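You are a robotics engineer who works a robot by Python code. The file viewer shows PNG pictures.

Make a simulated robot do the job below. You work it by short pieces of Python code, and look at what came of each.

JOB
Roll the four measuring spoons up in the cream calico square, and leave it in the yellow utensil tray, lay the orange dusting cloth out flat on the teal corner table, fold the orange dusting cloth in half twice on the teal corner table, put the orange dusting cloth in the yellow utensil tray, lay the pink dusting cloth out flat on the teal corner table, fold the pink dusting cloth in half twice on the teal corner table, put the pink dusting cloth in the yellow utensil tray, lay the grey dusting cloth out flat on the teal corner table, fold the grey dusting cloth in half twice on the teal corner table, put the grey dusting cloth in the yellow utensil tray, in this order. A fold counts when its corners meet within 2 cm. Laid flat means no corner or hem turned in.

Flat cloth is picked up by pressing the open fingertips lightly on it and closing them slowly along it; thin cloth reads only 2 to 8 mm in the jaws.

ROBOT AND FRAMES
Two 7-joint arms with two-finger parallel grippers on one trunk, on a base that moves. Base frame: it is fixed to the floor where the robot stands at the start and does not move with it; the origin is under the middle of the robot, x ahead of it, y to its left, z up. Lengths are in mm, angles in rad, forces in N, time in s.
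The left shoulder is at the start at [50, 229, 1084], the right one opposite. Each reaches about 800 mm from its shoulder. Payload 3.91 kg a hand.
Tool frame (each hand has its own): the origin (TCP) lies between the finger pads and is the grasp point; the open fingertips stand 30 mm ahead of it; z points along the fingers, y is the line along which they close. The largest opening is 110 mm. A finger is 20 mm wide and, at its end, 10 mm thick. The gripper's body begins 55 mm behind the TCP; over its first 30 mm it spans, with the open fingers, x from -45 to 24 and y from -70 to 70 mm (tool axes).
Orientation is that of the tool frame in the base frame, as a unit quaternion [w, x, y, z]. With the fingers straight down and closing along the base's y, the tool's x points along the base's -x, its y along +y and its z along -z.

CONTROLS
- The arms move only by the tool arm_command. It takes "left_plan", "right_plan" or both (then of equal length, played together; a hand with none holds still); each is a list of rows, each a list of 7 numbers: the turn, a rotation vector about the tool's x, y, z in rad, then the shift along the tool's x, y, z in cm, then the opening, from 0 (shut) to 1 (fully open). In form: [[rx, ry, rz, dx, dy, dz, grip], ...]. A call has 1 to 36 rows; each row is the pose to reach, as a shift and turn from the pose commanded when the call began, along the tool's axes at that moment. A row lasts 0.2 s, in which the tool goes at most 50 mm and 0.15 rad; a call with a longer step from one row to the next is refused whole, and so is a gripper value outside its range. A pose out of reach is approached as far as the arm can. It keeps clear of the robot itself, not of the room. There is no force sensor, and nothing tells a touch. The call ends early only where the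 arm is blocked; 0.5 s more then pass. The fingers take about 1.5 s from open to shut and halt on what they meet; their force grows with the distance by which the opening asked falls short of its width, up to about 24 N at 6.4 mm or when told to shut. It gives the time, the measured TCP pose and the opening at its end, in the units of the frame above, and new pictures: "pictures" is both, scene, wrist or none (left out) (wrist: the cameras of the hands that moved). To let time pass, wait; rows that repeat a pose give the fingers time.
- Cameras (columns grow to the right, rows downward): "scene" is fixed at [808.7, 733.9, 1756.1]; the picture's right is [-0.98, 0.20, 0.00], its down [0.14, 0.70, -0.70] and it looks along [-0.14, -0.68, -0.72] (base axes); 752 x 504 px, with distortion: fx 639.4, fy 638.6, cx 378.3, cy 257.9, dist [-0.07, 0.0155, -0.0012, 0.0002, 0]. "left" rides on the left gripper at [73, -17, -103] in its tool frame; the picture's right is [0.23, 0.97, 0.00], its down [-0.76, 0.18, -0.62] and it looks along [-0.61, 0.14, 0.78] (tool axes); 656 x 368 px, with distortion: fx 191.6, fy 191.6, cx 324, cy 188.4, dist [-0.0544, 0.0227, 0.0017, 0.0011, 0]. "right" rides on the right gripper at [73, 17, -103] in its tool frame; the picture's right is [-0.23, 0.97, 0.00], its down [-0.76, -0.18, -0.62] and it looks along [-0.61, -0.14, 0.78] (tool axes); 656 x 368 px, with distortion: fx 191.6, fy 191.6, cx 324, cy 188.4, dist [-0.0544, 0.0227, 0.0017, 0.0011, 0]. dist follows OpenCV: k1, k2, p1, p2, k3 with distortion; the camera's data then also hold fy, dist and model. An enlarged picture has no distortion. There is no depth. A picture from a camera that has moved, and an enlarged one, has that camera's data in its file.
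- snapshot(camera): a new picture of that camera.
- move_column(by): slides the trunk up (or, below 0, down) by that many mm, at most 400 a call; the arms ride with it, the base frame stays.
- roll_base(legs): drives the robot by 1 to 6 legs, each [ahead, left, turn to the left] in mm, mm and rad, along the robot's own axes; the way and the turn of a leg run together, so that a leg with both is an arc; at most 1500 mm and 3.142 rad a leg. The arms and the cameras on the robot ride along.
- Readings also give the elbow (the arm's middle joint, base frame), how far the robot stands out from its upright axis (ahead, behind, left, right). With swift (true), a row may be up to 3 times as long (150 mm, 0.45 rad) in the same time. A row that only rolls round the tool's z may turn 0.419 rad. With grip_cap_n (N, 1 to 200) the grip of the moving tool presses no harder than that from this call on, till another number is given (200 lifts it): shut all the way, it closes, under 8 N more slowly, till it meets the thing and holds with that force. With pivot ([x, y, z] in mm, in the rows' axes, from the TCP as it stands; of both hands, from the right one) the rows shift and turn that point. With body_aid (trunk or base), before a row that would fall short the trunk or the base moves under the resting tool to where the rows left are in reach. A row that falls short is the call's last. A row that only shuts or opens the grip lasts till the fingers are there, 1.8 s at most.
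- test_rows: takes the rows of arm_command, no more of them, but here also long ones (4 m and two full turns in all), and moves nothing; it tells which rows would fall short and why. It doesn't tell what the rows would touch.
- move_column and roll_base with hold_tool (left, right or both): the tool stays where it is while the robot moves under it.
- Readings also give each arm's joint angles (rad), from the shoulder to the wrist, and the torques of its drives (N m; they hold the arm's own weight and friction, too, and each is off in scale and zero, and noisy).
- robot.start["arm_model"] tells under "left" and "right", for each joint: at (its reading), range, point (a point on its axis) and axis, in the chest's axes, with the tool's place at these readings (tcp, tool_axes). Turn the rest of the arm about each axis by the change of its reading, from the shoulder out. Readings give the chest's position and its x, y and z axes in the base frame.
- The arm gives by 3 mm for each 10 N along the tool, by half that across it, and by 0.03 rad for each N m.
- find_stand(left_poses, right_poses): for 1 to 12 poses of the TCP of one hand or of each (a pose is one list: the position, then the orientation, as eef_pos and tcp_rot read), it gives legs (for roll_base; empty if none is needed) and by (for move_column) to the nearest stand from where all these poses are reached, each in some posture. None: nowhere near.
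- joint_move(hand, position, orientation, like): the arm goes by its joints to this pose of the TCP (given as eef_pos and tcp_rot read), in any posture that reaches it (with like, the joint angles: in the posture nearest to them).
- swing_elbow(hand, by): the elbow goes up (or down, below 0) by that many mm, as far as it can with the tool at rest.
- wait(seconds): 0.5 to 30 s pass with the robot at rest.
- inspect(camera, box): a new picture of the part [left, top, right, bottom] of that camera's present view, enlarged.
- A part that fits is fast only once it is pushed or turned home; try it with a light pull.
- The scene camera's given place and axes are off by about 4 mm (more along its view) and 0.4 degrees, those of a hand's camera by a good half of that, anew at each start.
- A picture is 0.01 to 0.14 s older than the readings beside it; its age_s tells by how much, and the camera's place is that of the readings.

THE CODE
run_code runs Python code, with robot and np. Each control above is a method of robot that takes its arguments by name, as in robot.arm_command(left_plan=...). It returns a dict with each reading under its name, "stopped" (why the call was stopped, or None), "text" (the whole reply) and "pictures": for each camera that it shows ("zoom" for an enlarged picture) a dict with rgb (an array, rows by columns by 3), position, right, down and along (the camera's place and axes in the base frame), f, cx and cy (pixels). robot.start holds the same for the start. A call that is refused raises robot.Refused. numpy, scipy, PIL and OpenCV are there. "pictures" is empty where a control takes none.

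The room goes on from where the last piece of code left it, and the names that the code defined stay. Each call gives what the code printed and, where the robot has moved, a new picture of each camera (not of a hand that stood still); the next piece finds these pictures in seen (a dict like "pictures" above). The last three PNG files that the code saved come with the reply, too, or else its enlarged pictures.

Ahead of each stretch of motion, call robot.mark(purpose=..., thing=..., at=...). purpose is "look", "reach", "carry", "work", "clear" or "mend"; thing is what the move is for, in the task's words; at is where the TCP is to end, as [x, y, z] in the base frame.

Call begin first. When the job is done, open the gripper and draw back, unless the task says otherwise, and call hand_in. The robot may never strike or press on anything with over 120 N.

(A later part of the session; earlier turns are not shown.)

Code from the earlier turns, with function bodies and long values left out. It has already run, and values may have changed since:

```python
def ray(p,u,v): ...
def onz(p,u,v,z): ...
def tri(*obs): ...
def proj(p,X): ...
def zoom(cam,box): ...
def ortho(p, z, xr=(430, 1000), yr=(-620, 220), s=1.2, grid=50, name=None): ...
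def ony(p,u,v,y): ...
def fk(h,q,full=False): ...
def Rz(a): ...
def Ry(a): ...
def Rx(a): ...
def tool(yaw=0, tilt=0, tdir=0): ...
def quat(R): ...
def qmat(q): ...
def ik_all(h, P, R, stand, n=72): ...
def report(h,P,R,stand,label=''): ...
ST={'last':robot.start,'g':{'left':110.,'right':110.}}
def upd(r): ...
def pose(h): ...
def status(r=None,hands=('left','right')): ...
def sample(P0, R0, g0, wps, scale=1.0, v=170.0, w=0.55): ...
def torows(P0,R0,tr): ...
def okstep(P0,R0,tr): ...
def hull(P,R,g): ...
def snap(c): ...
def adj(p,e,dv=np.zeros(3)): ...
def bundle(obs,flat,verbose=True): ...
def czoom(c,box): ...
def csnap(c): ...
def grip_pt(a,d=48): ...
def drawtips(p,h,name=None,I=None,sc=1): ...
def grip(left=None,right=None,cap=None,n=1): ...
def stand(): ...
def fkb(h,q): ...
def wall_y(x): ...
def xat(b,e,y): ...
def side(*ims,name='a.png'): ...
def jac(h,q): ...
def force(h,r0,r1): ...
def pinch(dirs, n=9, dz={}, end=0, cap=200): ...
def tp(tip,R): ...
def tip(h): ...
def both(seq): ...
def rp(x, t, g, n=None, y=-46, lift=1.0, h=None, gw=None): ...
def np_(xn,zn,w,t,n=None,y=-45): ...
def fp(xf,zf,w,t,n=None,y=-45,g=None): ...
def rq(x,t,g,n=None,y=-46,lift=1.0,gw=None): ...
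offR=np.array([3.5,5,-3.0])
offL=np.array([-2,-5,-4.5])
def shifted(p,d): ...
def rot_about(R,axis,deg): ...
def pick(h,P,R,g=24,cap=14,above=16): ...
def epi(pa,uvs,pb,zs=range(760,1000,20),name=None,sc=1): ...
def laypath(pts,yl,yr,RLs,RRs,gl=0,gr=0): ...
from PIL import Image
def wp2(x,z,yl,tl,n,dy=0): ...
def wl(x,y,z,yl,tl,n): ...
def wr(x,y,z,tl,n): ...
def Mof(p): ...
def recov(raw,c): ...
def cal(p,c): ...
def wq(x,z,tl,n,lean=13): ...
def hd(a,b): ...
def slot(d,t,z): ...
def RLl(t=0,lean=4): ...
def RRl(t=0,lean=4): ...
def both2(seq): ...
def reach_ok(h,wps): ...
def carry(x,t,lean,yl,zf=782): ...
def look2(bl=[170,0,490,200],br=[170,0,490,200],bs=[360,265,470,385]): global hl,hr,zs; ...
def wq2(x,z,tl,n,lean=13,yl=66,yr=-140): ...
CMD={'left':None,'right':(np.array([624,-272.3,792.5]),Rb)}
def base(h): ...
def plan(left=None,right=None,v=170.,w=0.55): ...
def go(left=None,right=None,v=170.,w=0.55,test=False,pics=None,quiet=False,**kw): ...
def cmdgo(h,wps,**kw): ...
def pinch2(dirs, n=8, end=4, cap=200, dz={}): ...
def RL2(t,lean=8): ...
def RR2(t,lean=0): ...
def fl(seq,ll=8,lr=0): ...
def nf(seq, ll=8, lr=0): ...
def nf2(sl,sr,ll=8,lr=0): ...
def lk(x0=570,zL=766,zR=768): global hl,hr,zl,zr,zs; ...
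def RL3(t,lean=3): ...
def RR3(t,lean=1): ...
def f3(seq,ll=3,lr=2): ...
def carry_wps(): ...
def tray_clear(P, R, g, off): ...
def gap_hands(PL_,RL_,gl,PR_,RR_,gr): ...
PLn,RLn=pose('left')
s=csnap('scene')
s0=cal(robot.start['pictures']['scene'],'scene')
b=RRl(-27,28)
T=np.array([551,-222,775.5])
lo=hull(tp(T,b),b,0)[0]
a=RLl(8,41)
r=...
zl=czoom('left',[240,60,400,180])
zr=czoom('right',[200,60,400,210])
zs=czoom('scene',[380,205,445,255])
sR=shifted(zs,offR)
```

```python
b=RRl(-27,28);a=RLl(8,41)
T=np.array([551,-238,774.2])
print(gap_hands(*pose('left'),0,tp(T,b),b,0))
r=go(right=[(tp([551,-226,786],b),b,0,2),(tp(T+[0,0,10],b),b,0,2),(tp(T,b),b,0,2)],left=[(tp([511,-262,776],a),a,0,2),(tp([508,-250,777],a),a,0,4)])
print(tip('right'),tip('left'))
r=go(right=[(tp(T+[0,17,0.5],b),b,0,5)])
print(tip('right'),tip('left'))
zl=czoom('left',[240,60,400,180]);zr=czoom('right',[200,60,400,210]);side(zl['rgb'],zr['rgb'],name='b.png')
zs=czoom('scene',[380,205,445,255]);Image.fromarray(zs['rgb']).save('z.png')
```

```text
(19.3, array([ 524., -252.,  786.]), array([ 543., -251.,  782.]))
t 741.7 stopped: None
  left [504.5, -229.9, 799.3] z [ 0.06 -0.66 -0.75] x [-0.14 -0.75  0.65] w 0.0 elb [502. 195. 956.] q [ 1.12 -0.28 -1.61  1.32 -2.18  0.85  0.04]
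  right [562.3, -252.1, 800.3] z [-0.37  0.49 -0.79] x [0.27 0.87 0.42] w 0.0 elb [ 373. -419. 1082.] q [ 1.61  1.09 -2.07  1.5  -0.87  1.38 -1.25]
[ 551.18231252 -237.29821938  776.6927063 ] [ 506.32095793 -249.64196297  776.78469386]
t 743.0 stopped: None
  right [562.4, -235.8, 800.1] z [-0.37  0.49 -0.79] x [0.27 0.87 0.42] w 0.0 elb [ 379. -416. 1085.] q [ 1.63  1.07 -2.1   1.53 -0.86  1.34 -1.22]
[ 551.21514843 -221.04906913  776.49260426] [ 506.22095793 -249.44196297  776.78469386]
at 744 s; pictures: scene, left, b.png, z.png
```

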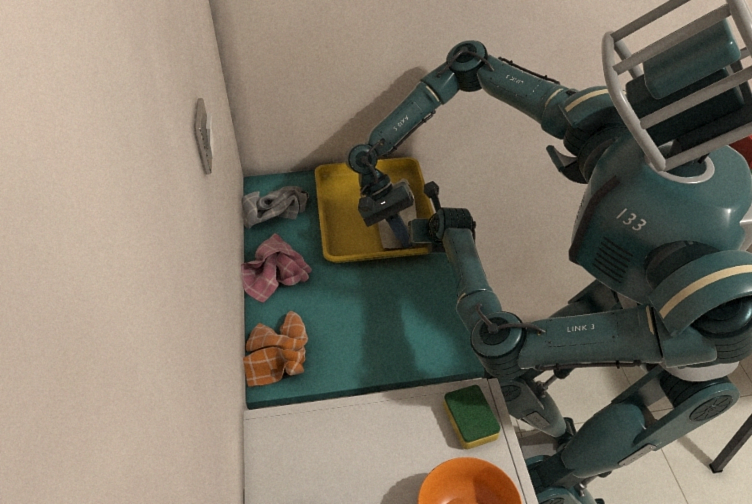

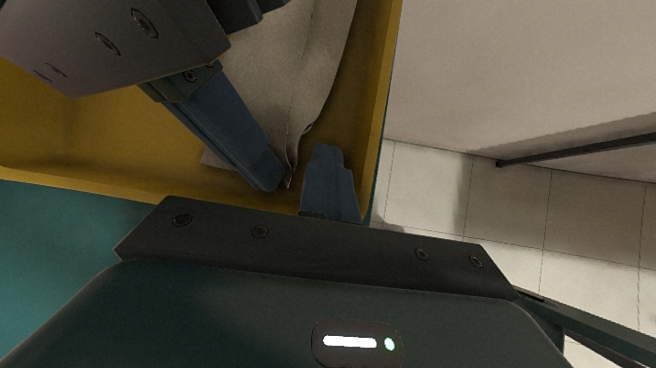

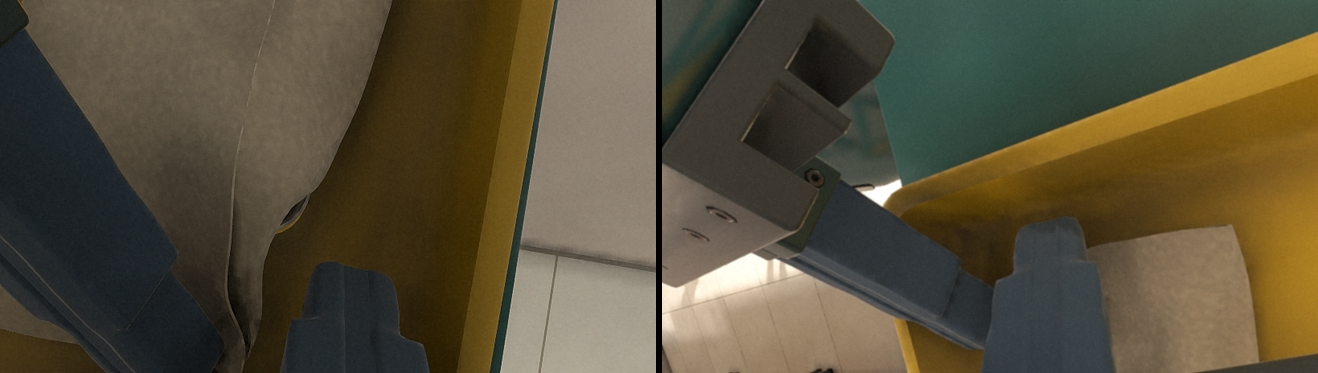

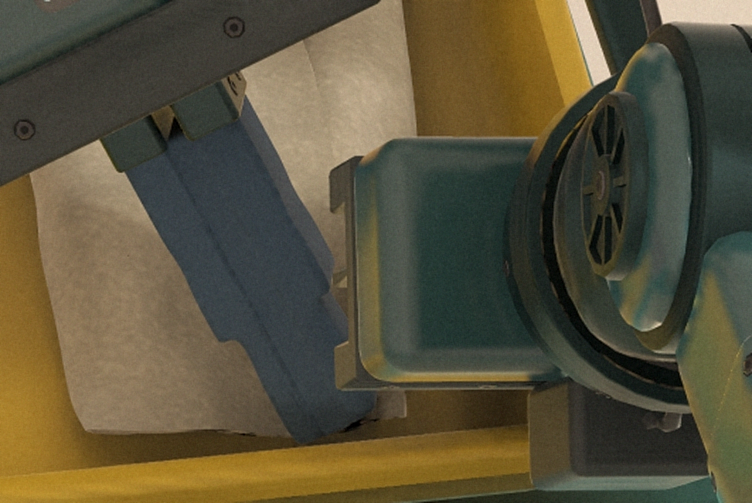

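```python
zl=czoom('left',[280,105,340,150]);Image.fromarray(zl['rgb']).resize((1312,746),Image.LANCZOS).save('b.png')
for z in(772,777): print(onz(zl,315,200,z).round(1))
print(zl['position'])
```

```text
[ 519.5 -271.8  772. ]
[ 518.9 -270.   777. ]
[ 503.76147887 -217.9511523   923.16604354]
at 747 s; pictures: b.png
```

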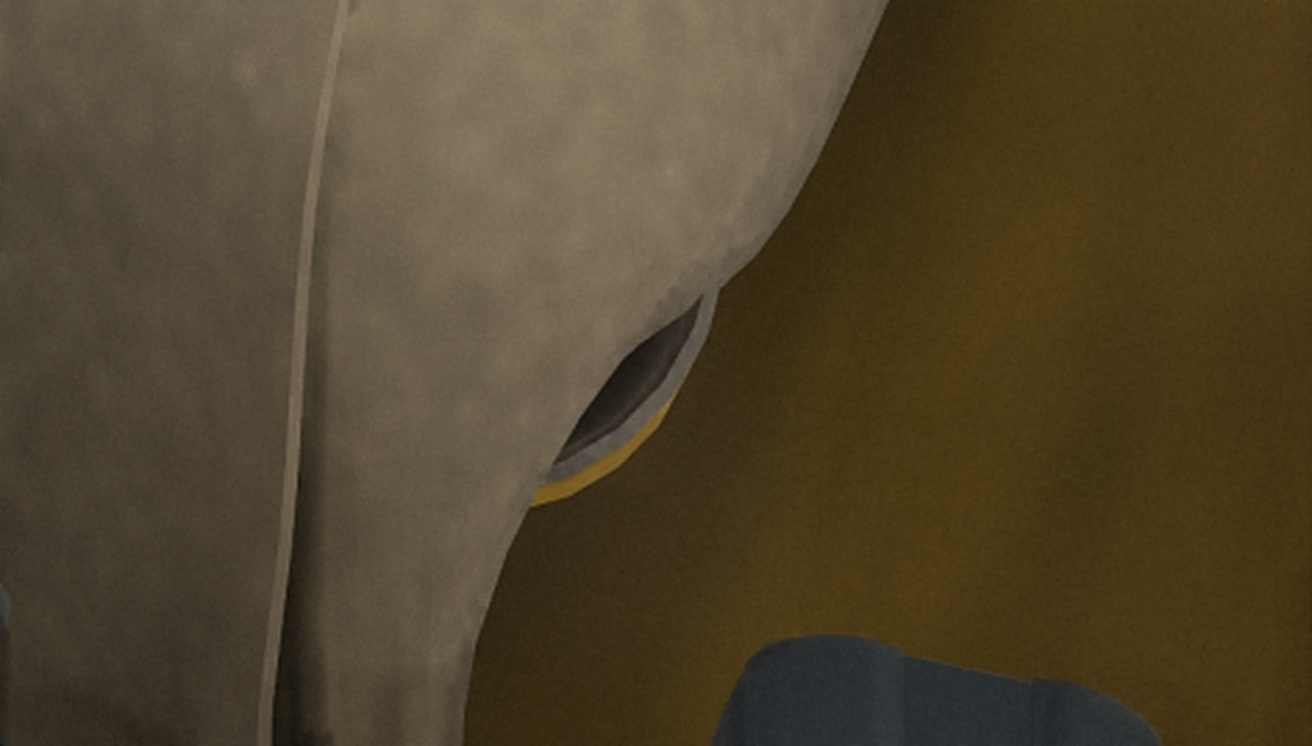

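```python
a=RLl(8,42)
print(gap_hands(tp([522,-279,776],a),a,0,*pose('right'),0))
W=dict(left=[(tp([515,-262,775.5],a),a,0,3),(tp([521,-279,775.5],a),a,0,6)])
if go(**W,test=True): r=go(**W)
z1=czoom('left',[270,100,360,165])
r=go(left=[(tp([511,-266,779],a),a,0,2),(tp([505,-248,786],a),a,0,3)])
zl=czoom('left',[260,70,380,165]);side(z1['rgb'],zl['rgb'],name='b.png');print(tip('right'))
```

```text
(7.6, array([ 538., -242.,  805.]), array([ 546., -244.,  803.]))
left rows 9 min tip z 767 body z 798 max x 591 y -287..-109
every row is in reach
t 752.6 stopped: None
  left [516.7, -257.8, 798.3] z [ 0.06 -0.67 -0.74] x [-0.13 -0.74  0.66] w 0.0 elb [490. 169. 960.] q [ 1.11 -0.38 -1.6   1.14 -2.11  0.79 -0.07]
t 754.2 stopped: None
  left [501.4, -227.3, 808.0] z [ 0.06 -0.67 -0.74] x [-0.13 -0.74  0.66] w 0.0 elb [504. 200. 957.] q [ 1.12 -0.26 -1.6   1.36 -2.19  0.85  0.06]
[ 551.15907128 -220.51321325  776.4942667 ]
at 754 s; pictures: scene, left, b.png
```

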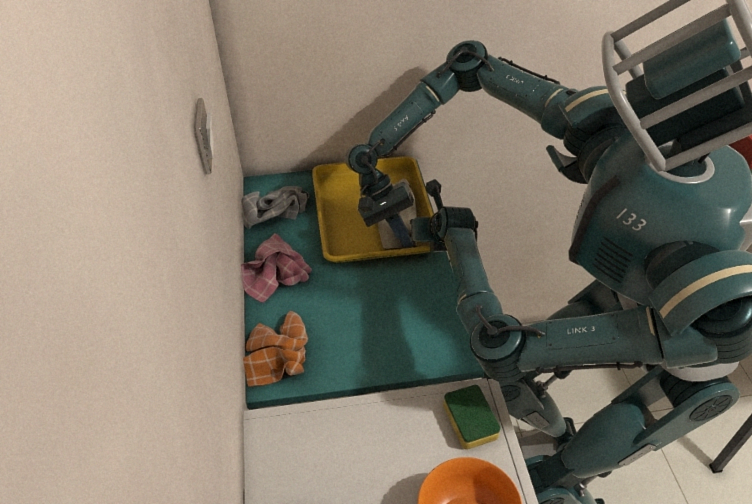

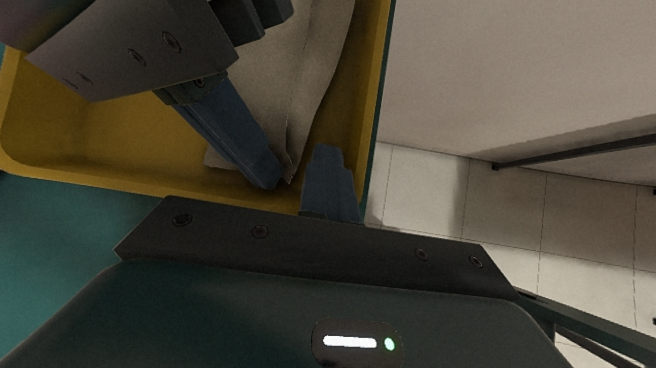

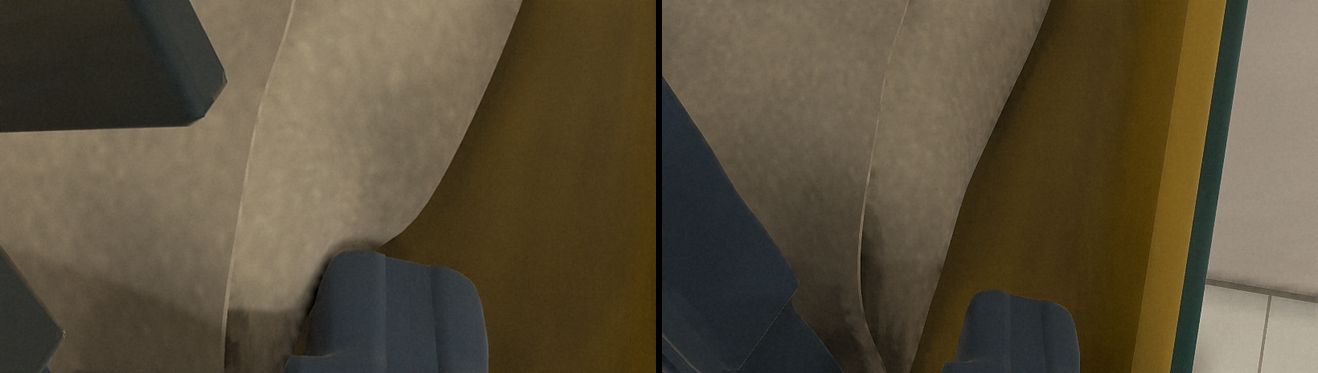

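```python
robot.mark(purpose='reach',thing='cream calico square',at=[530,-420,870])
b=RRl(-27,28);b1=RRl(-10,14);b2=RRl(5,3)
a=RLl(12,36)
r=go(right=[(tp([557,-228,795],b),b,0,2),(tp([562,-290,830],b),b,0,3),(tp([548,-365,840],b1),b1,16,4),(tp([532,-410,836],b2),b2,30,4)],left=[(None,None,0,4),(tp([520,-225,818],a),a,26,6)])
hl=csnap('left');hr=csnap('right');side(ortho(hl,782,(460,630),(-360,-190),3.6,grid=10),ortho(hr,785,(460,630),(-490,-320),3.6,grid=10),name='a.png')
zs=czoom('scene',[365,165,450,265]);Image.fromarray(zs['rgb']).save('z.png')
zl=czoom('left',[200,0,440,190]);zr=czoom('right',[200,0,440,190]);side(zl['rgb'],zr['rgb'],name='b.png')
```

```text
t 757.5 stopped: None
  left [514.6, -207.0, 841.6] z [ 0.13 -0.59 -0.79] x [-0.17 -0.8   0.57] w 26.0 elb [519. 205. 987.] q [ 1.23 -0.25 -1.57  1.45 -2.17  1.    0.1 ]
  right [528.7, -410.7, 866.2] z [ 0.09  0.05 -0.99] x [0.05 1.   0.05] w 29.7 elb [ 214. -456. 1077.] q [ 1.89  1.63 -1.97  1.86 -1.58  1.4  -1.33]
at 759 s; pictures: scene, right, left, a.png, z.png, b.png
```

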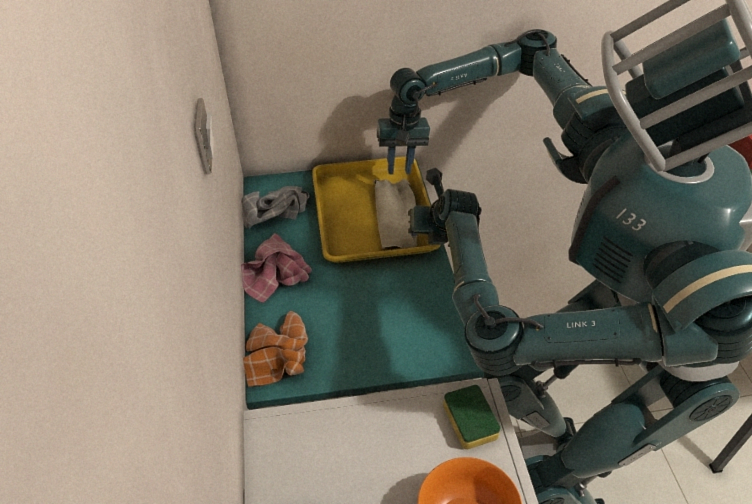

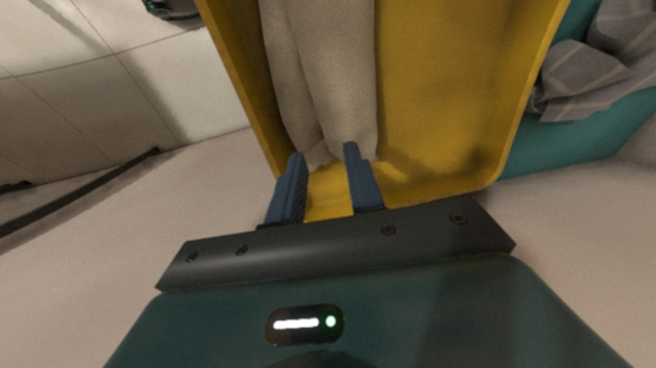

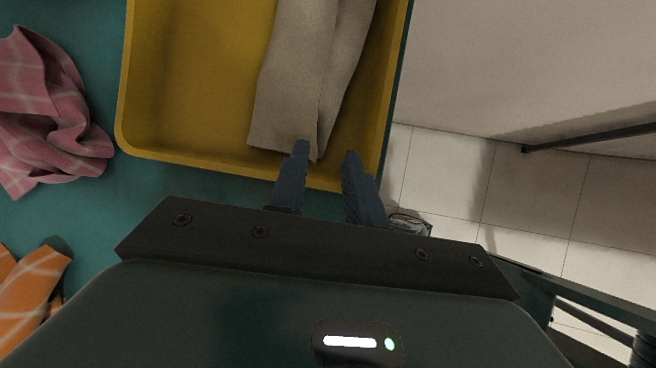

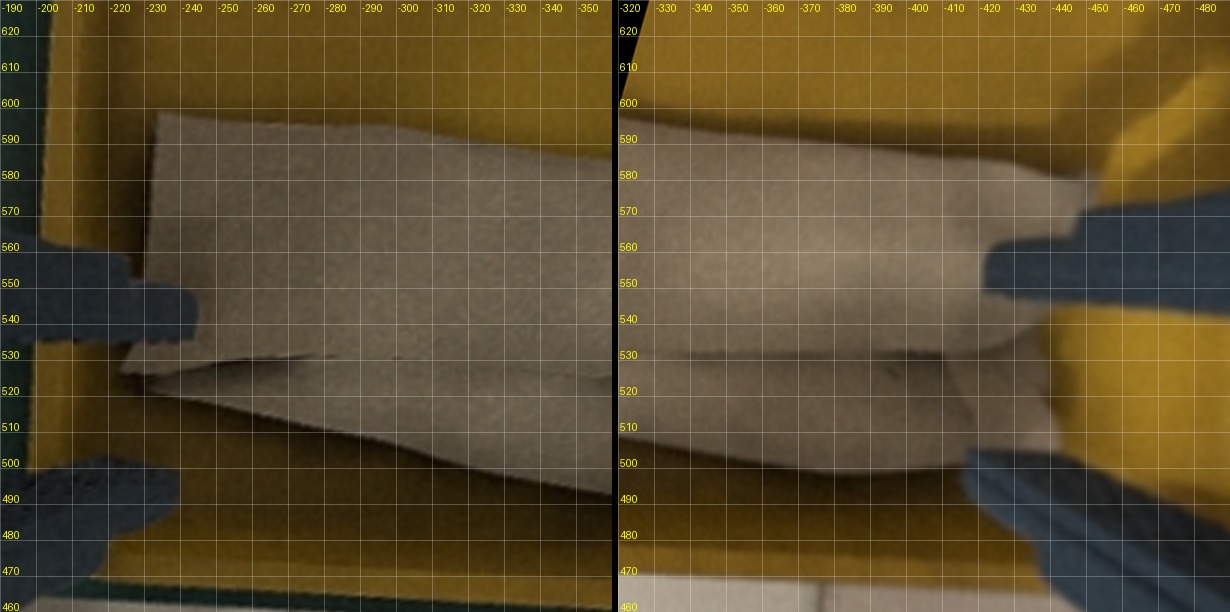

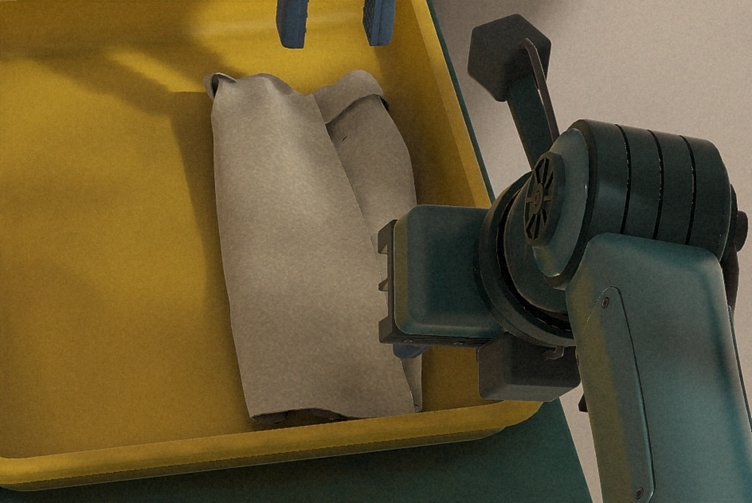

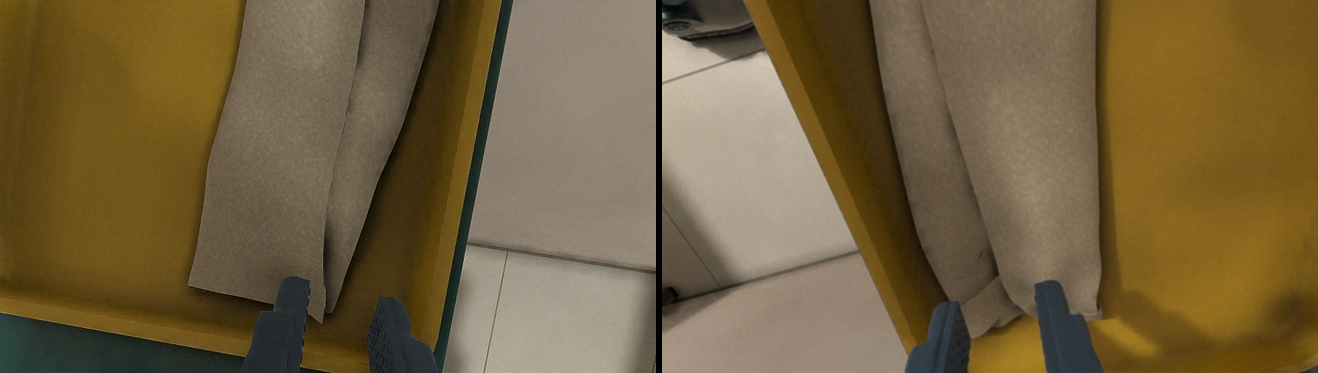

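```python
zl=czoom('left',[280,110,370,175]);zr=czoom('right',[275,110,365,175]);side(zl['rgb'],zr['rgb'],name='b.png')
zs1=czoom('scene',[390,228,430,256]);zs2=czoom('scene',[382,172,422,200]);side(zs1['rgb'],zs2['rgb'],name='z.png')
```

```text
at 763 s; pictures: b.png, z.png
```

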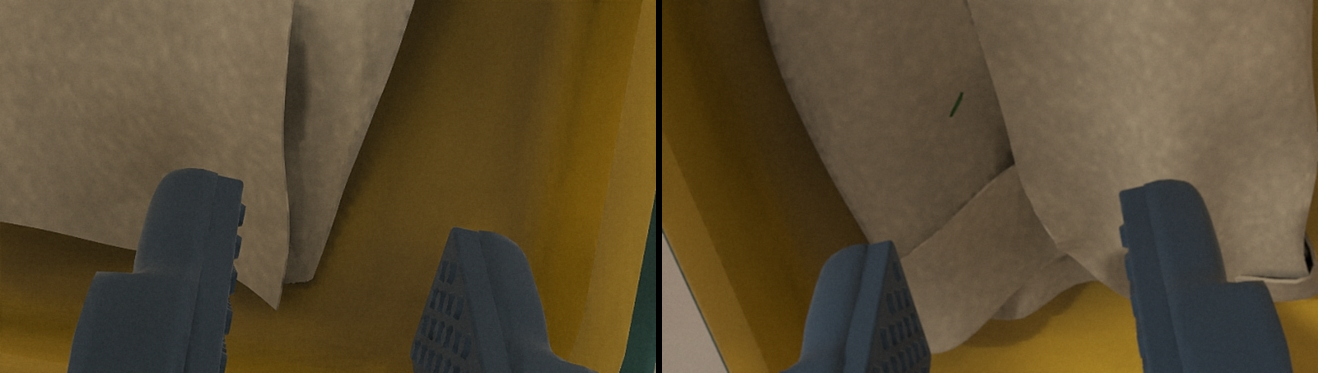

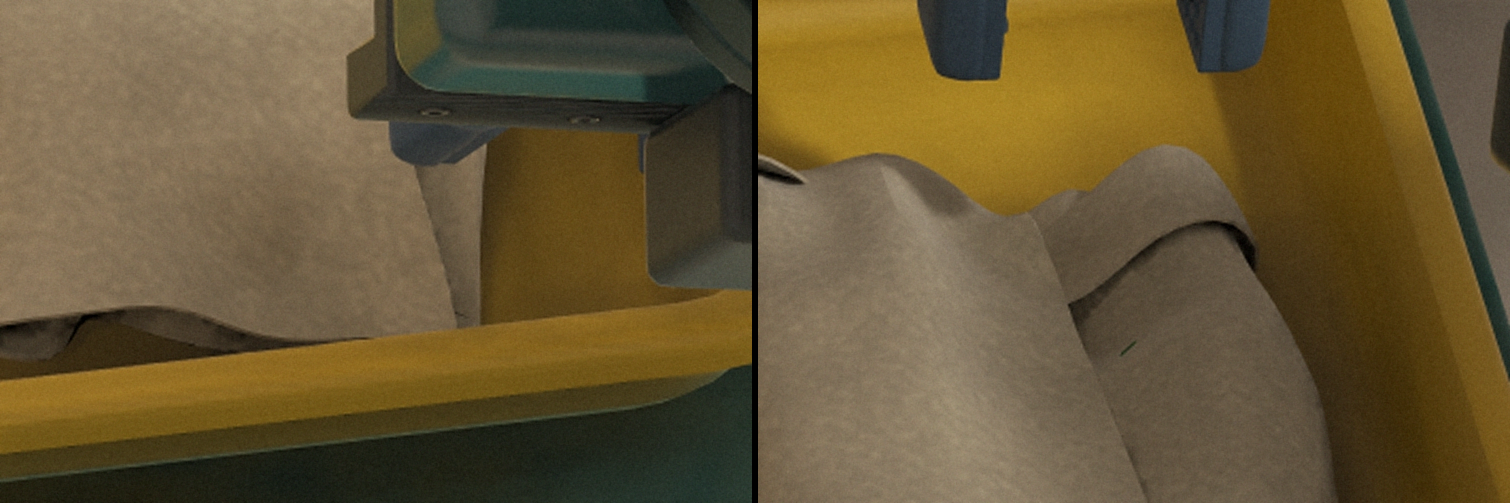

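```python
sR=shifted(zs2,offR);sL=shifted(zs1,offL)
print('R tail corner',tri((zr,393,243),(sR,272,213)))
print('R cuff meets tail',tri((zr,352,163),(sR,312,303)))
print('R green mark',tri((zr,294,104),(sR,370,349)))
print('R cuff top',tri((zr,243,258),(sR,478,228)))
print('L corner',tri((zl,277,309),(sL,457,330)))
for z in(770,775,780,785): print(z,onz(zl,277,309,z).round(),onz(zl,286,140,z).round(),onz(zl,313,280,z).round(),'| scene edge',onz(sL,457,328,z).round(),onz(sL,416,168,z).round())
s=csnap('scene');ortho(s,797,(430,780),(-560,-150),1.8,grid=50,name='a.png')
```

```text
R tail corner (array([ 533.89373192, -428.19549283,  782.67723294]), [1.2, 1.2])
R cuff meets tail (array([ 530.60998611, -413.38238296,  775.50094133]), [1.1, 1.1])
R green mark (array([ 524.03610551, -399.46434374,  776.13688234]), [0.8, 0.8])
R cuff top (array([ 502.77942169, -424.59156699,  776.74554074]), [3.0, 3.0])
L corner (array([ 528.86835761, -223.84423202,  772.62705701]), [1.3, 1.3])
770 [ 528. -224.  770.] [ 530. -254.  770.] [ 522. -229.  770.] | scene edge [ 529. -228.  770.] [ 527. -261.  770.]
775 [ 527. -223.  775.] [ 529. -253.  775.] [ 522. -229.  775.] | scene edge [ 531. -223.  775.] [ 528. -256.  775.]
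780 [ 527. -223.  780.] [ 529. -251.  780.] [ 521. -228.  780.] | scene edge [ 532. -218.  780.] [ 530. -251.  780.]
785 [ 526. -222.  785.] [ 528. -250.  785.] [ 521. -228.  785.] | scene edge [ 533. -213.  785.] [ 531. -246.  785.]
at 764 s; pictures: a.png
```

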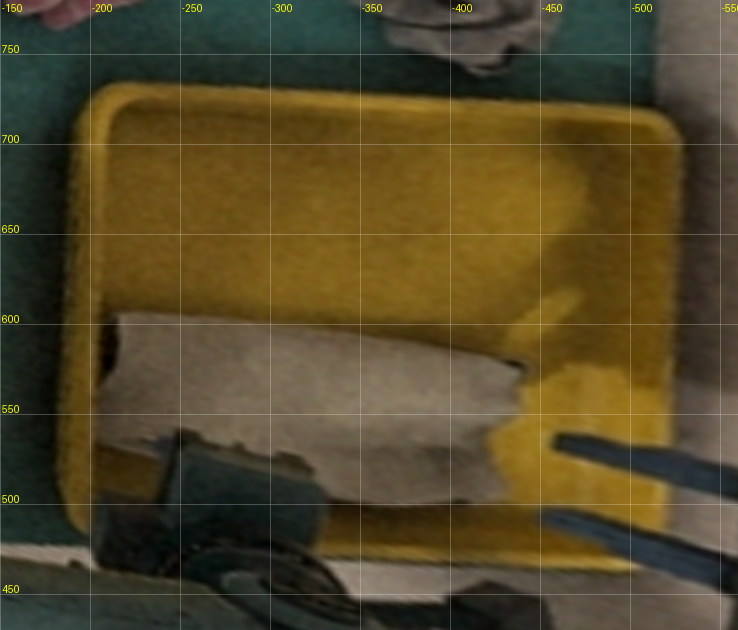

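```python
def nf3(sl=None,sr=None):
    # end edge of the near pad: (point, tilt, lean, opening, rows)
    o={}
    for h,s,F in(('left',sl,RLl),('right',sr,RRl)):
        if s:
            o[h]=[]
            for p,t,l,g,n in s:
                R=F(t,l);o[h].append((tp(p,R)+R[:,1]*np.sign(R[0,1])*g/2,R,g,n))
    return o
W=nf3([((516,-238,800),14,32,50,3),((518,-247,777),14,32,50,3),((532,-247,777),14,32,48,3),((540,-246,783),14,32,42,2),((547,-245,790),12,32,28,2)],
      [((521,-422,798),20,2,50,3),((522,-422,775),20,2,50,3),((536,-422,775.5),20,2,48,3),((543,-422,783),18,2,42,2),((549,-422,791),14,2,28,2)])
print([tray_clear(w[0],w[1],w[2],offL+[-4,-5,0])[0] for w in W['left']])
robot.mark(purpose='reach',thing='cream calico square',at=[556,-422,822])
if go(**W,test=True): r=go(**W)
zl=czoom('left',[270,100,390,185]);zr=czoom('right',[265,100,385,185]);side(zl['rgb'],zr['rgb'],name='b.png')
zs=czoom('scene',[365,165,450,265]);Image.fromarray(zs['rgb']).save('z.png')
```

```text
[26.9, 3.9, 3.9, 9.9, 17.2]
left rows 13 min tip z 769 body z 813 max x 624 y -262..-95
right rows 13 min tip z 771 body z 838 max x 611 y -475..-325
every row is in reach
t 766.9 stopped: None
  left [554.5, -229.8, 817.5] z [ 0.14 -0.54 -0.83] x [-0.16 -0.84  0.52] w 28.3 elb [505. 173. 989.] q [ 1.23 -0.36 -1.58  1.15 -2.08  0.97 -0.08]
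  right [555.1, -422.7, 823.5] z [ 0.24  0.02 -0.97] x [0.05 1.   0.03] w 28.3 elb [ 217. -456. 1075.] q [ 1.9   1.62 -2.13  1.82 -1.67  1.1  -1.34]
at 768 s; pictures: scene, right, left, b.png, z.png
```

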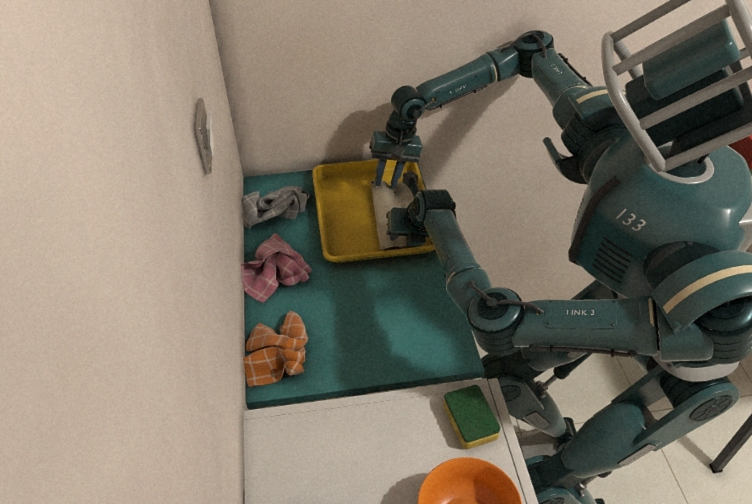

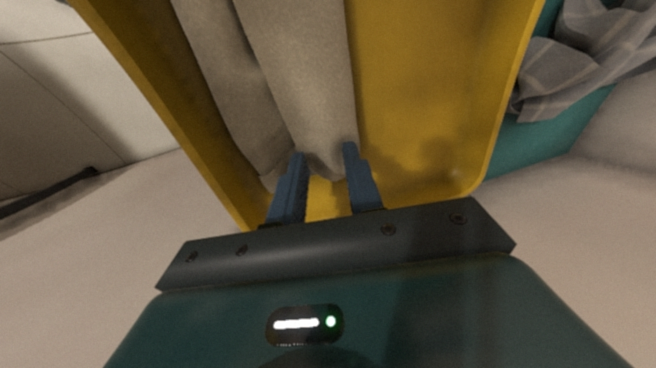

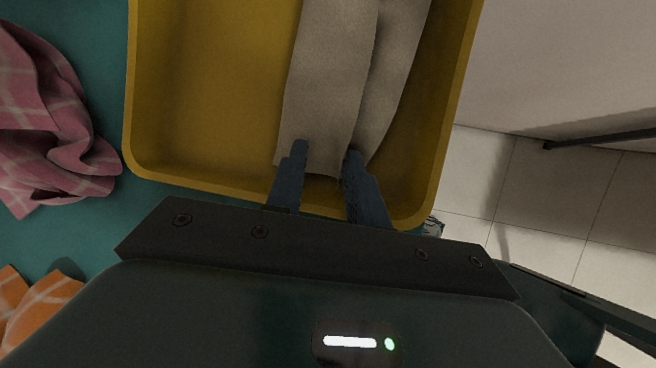

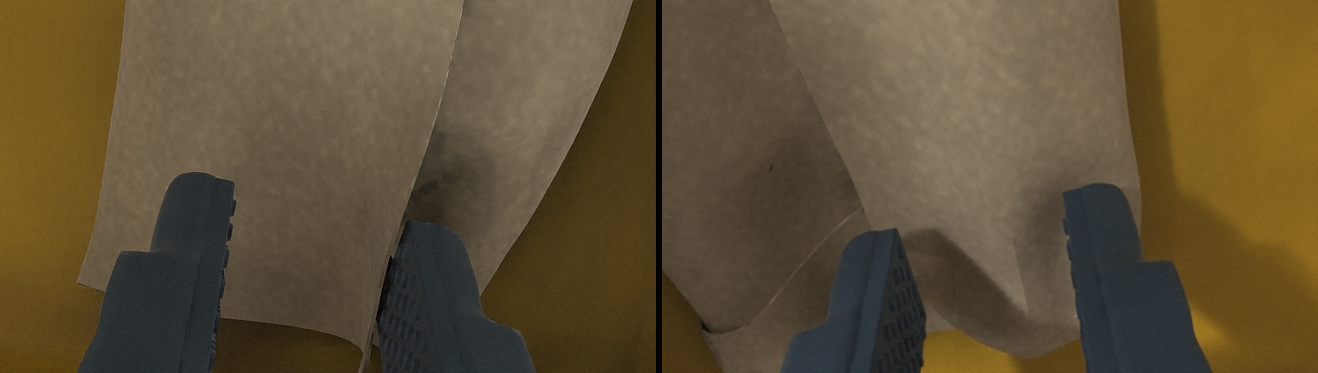

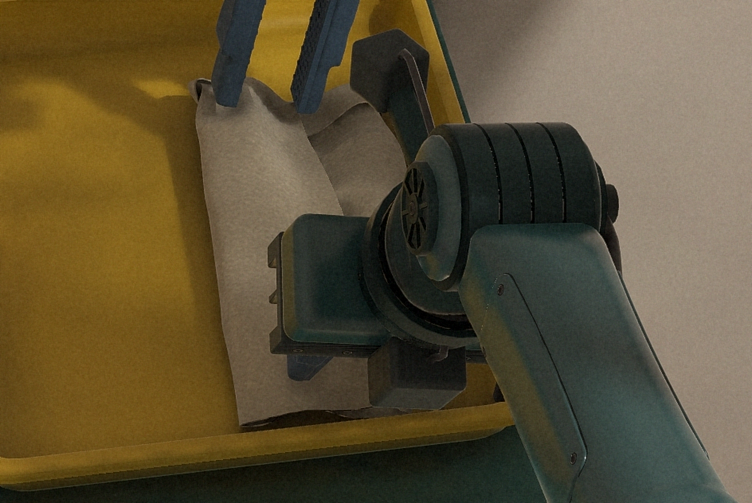

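```python
W=nf3([((550,-246,790),12,32,12,2),((553,-246,789.5),12,32,0,2)])
r=go(**W,grip_cap_n=8)
print(r['left_width'])
if r['left_width']>1:
    W=nf3([((560,-245,803),12,32,0,3),((566,-244,815),12,32,0,3)],[((540,-422,796),16,2,40,3),((526,-422,794),18,2,46,3)])
    r=go(**W)
zl=czoom('left',[230,20,430,185]);zr=czoom('right',[265,100,385,185]);side(zl['rgb'],zr['rgb'],name='b.png')
zs=czoom('scene',[365,165,450,265]);zs2=czoom('scene',[378,172,418,200]);side(zs['rgb'],zs2['rgb'],name='z.png')
```

```text
t 770.0 stopped: None
  left [546.7, -229.3, 814.1] z [ 0.14 -0.54 -0.83] x [-0.16 -0.84  0.52] w 10.3 elb [505. 173. 987.] q [ 1.22 -0.36 -1.59  1.18 -2.1   0.97 -0.04]
10.3
t 772.2 stopped: None
  left [560.5, -227.2, 839.3] z [ 0.14 -0.54 -0.83] x [-0.16 -0.84  0.52] w 1.8 elb [ 510.  175. 1000.] q [ 1.27 -0.35 -1.54  1.17 -2.05  1.01 -0.09]
  right [538.1, -422.8, 830.0] z [ 0.31  0.02 -0.95] x [0.04 1.   0.04] w 46.2 elb [ 184. -453. 1064.] q [ 1.9   1.74 -2.1   1.91 -1.72  1.08 -1.35]
at 773 s; pictures: scene, right, left, b.png, z.png
```

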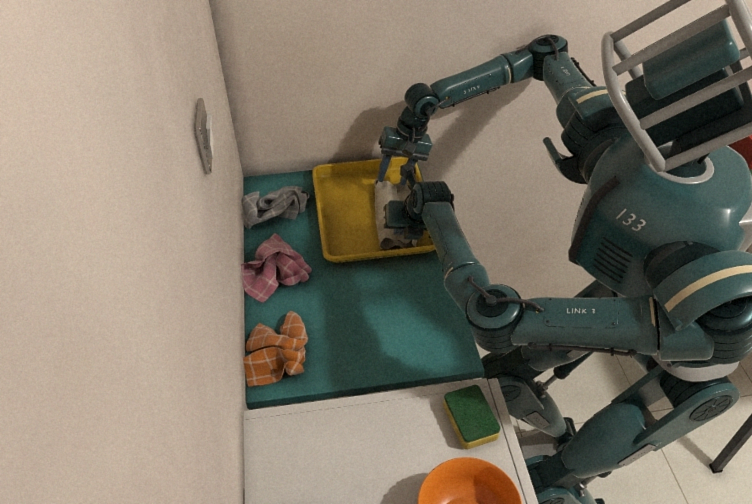

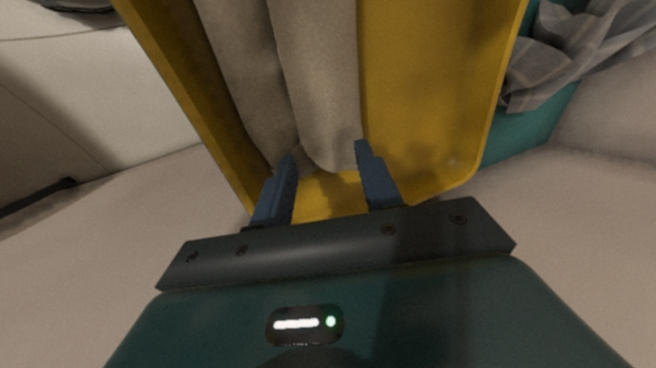

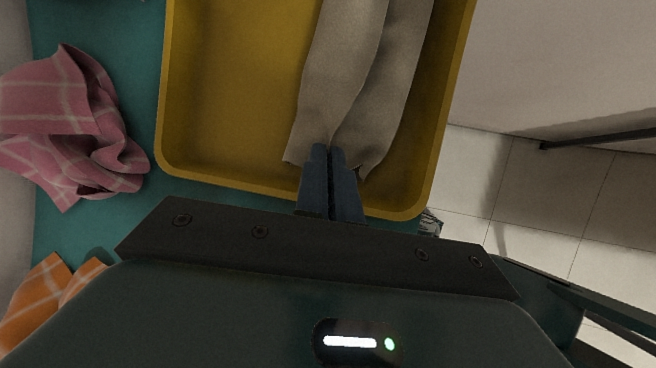

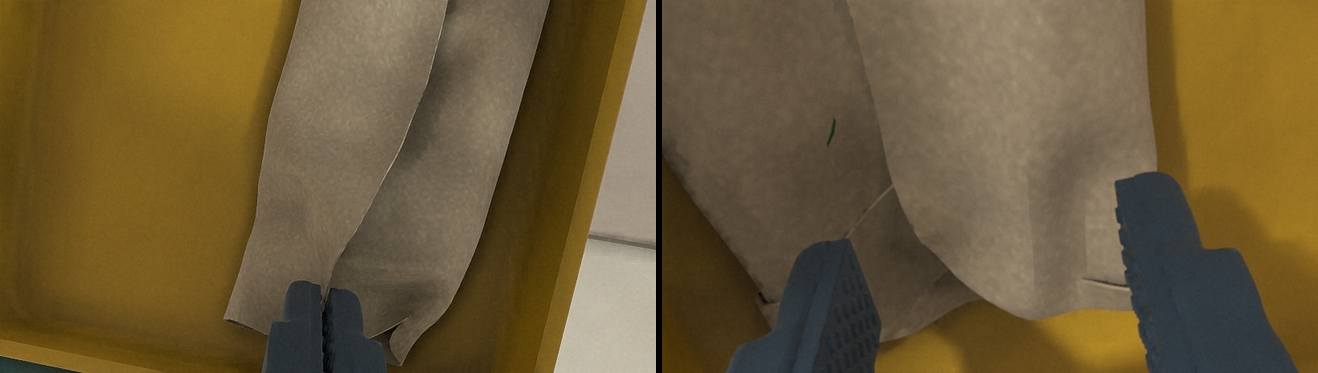

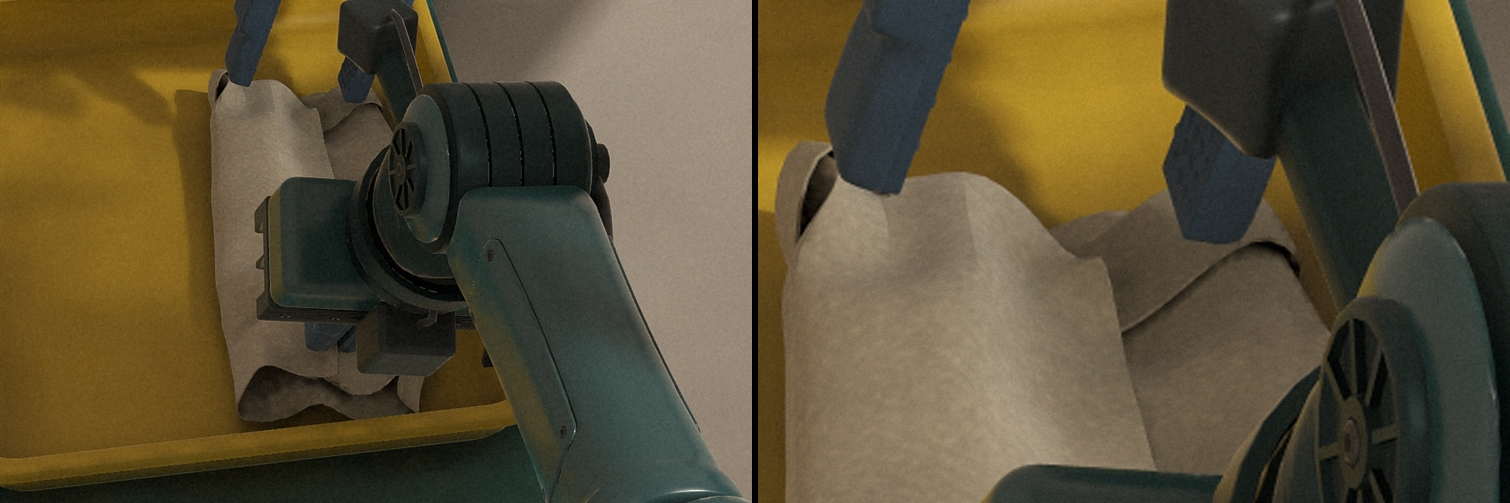

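```python
sR=shifted(zs2,offR)
print('R tail corner',tri((zr,253,233),(sR,342,258)))
print('R cuff meets tail',tri((zr,230,185),(sR,364,333)))
print('R ridge end',tri((zr,370,319),(sR,205,173)))
print('R cuff',tri((zr,100,296),(sR,543,277)))
zr=czoom('right',[290,125,340,172]);Image.fromarray(zr['rgb']).save('b.png')
```

```text
R tail corner (array([ 534.96508643, -418.16711375,  782.07937508]), [1.5, 1.5])
R cuff meets tail (array([ 533.93686697, -410.13269207,  773.30369849]), [2.4, 2.4])
R ridge end (array([ 551.87516908, -446.79925307,  781.12076063]), [2.8, 2.8])
R cuff (array([ 499.92759778, -425.86101256,  765.47281529]), [1.5, 1.5])
at 776 s; pictures: b.png
```

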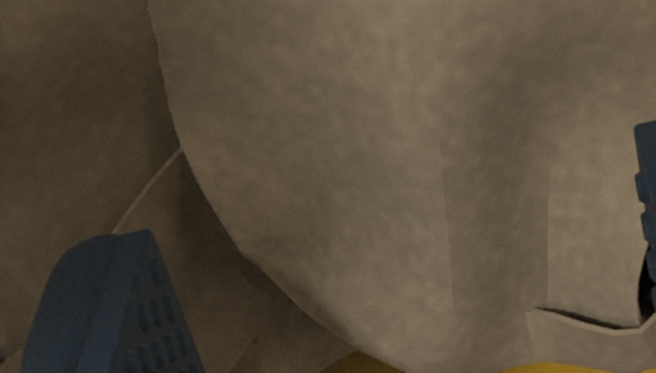

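```python
W=nf3(None,[((525,-417,777.5),18,2,46,3),((538,-417,777.5),18,2,36,3),((545,-417,779),16,2,18,3),((548,-417,781),14,2,6,2)])
r=go(**W,grip_cap_n=200)
z1=czoom('right',[265,100,385,185])
r=go(**nf3(None,[((550,-417,783),14,2,0,3)]),grip_cap_n=6)
zr=czoom('right',[265,100,385,185]);side(z1['rgb'],zr['rgb'],name='b.png')
zs2=czoom('scene',[372,168,422,203]);Image.fromarray(zs2['rgb']).save('z.png')
```

```text
t 779.5 stopped: None
  right [543.9, -416.8, 810.7] z [ 0.24  0.02 -0.97] x [0.05 1.   0.03] w 5.3 elb [ 210. -456. 1073.] q [ 1.86  1.64 -2.13  1.86 -1.7   1.07 -1.32]
t 781.2 stopped: None
  right [542.7, -417.0, 812.2] z [ 0.24  0.02 -0.97] x [0.05 1.   0.03] w 2.3 elb [ 208. -456. 1072.] q [ 1.86  1.65 -2.12  1.86 -1.7   1.08 -1.32]
at 781 s; pictures: scene, right, b.png, z.png
```

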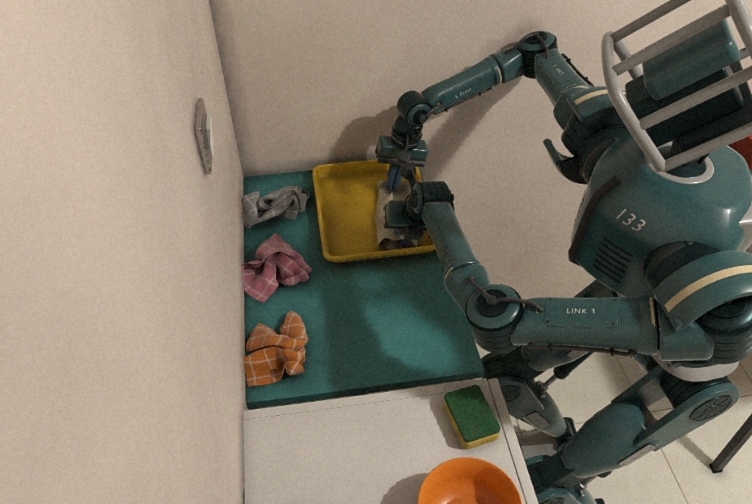

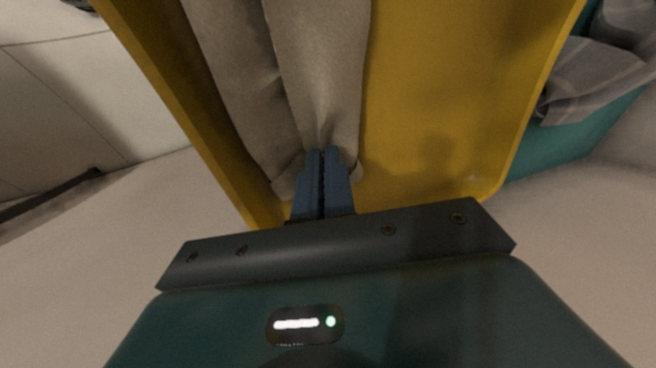

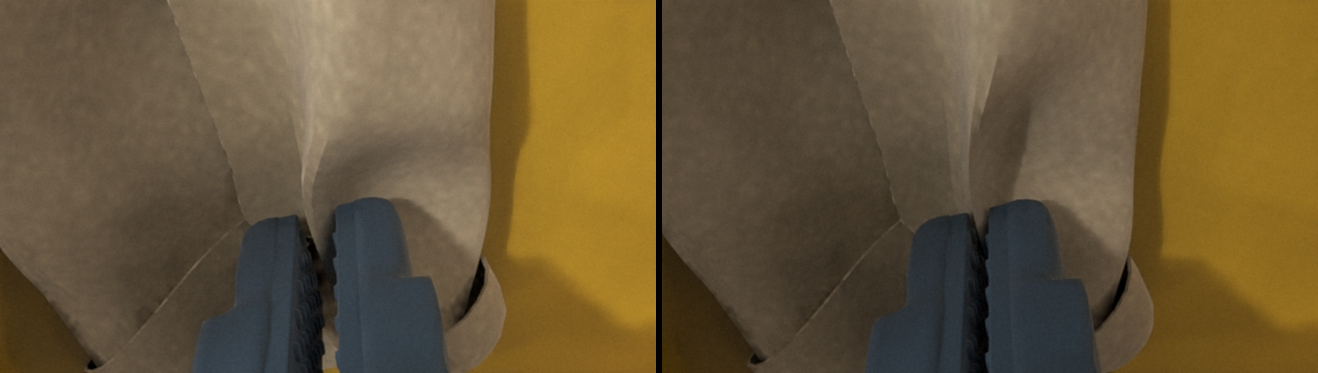

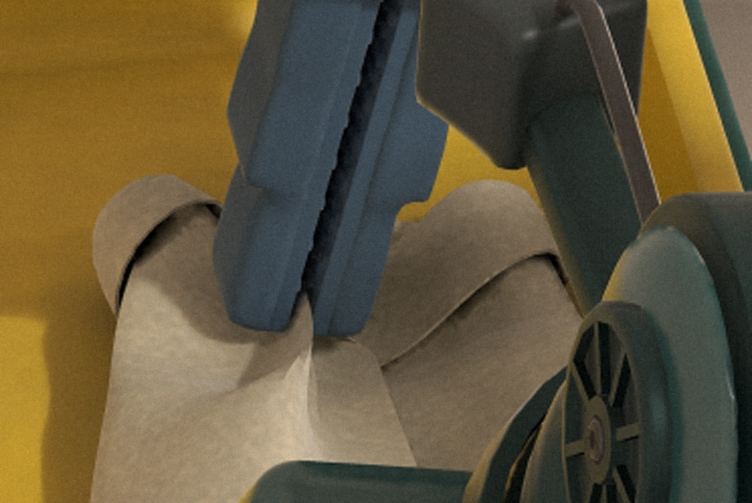

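```python
robot.mark(purpose='work',thing='cream calico square',at=[560,-420,855])
W=nf3([((574,-244,830),12,32,0,3),((576,-243,846),12,32,0,3)],[((562,-419,805),12,2,0,3),((568,-421,824),12,2,0,3)])
if go(**W,test=True): r=go(**W)
def lkt(zL=782,zR=785,x0=450):
    global hl,hr,zl,zr,zs
    hl=csnap('left');hr=csnap('right');side(ortho(hl,zL,(x0,x0+170),(-370,-200),3.6,grid=10),ortho(hr,zR,(x0,x0+170),(-480,-310),3.6,grid=10),name='a.png')
    zs=czoom('scene',[365,150,465,265]);Image.fromarray(zs['rgb']).save('z.png')
    zl=czoom('left',[220,0,460,190]);zr=czoom('right',[180,0,420,190]);side(zl['rgb'],zr['rgb'],name='b.png')
lkt()
```

```text
left rows 6 min tip z 811 body z 851 max x 639 y -258..-115
right rows 6 min tip z 786 body z 853 max x 620 y -474..-326
every row is in reach
t 782.9 stopped: None
  left [570.2, -226.6, 870.4] z [ 0.14 -0.54 -0.83] x [-0.16 -0.84  0.52] w 1.8 elb [ 515.  175. 1017.] q [ 1.32 -0.35 -1.49  1.17 -2.    1.05 -0.11]
  right [561.5, -421.4, 853.3] z [ 0.21  0.03 -0.98] x [0.05 1.   0.04] w 2.3 elb [ 225. -456. 1079.] q [ 1.9   1.6  -2.03  1.8  -1.62  1.23 -1.35]
at 784 s; pictures: scene, right, left, a.png, z.png, b.png
```

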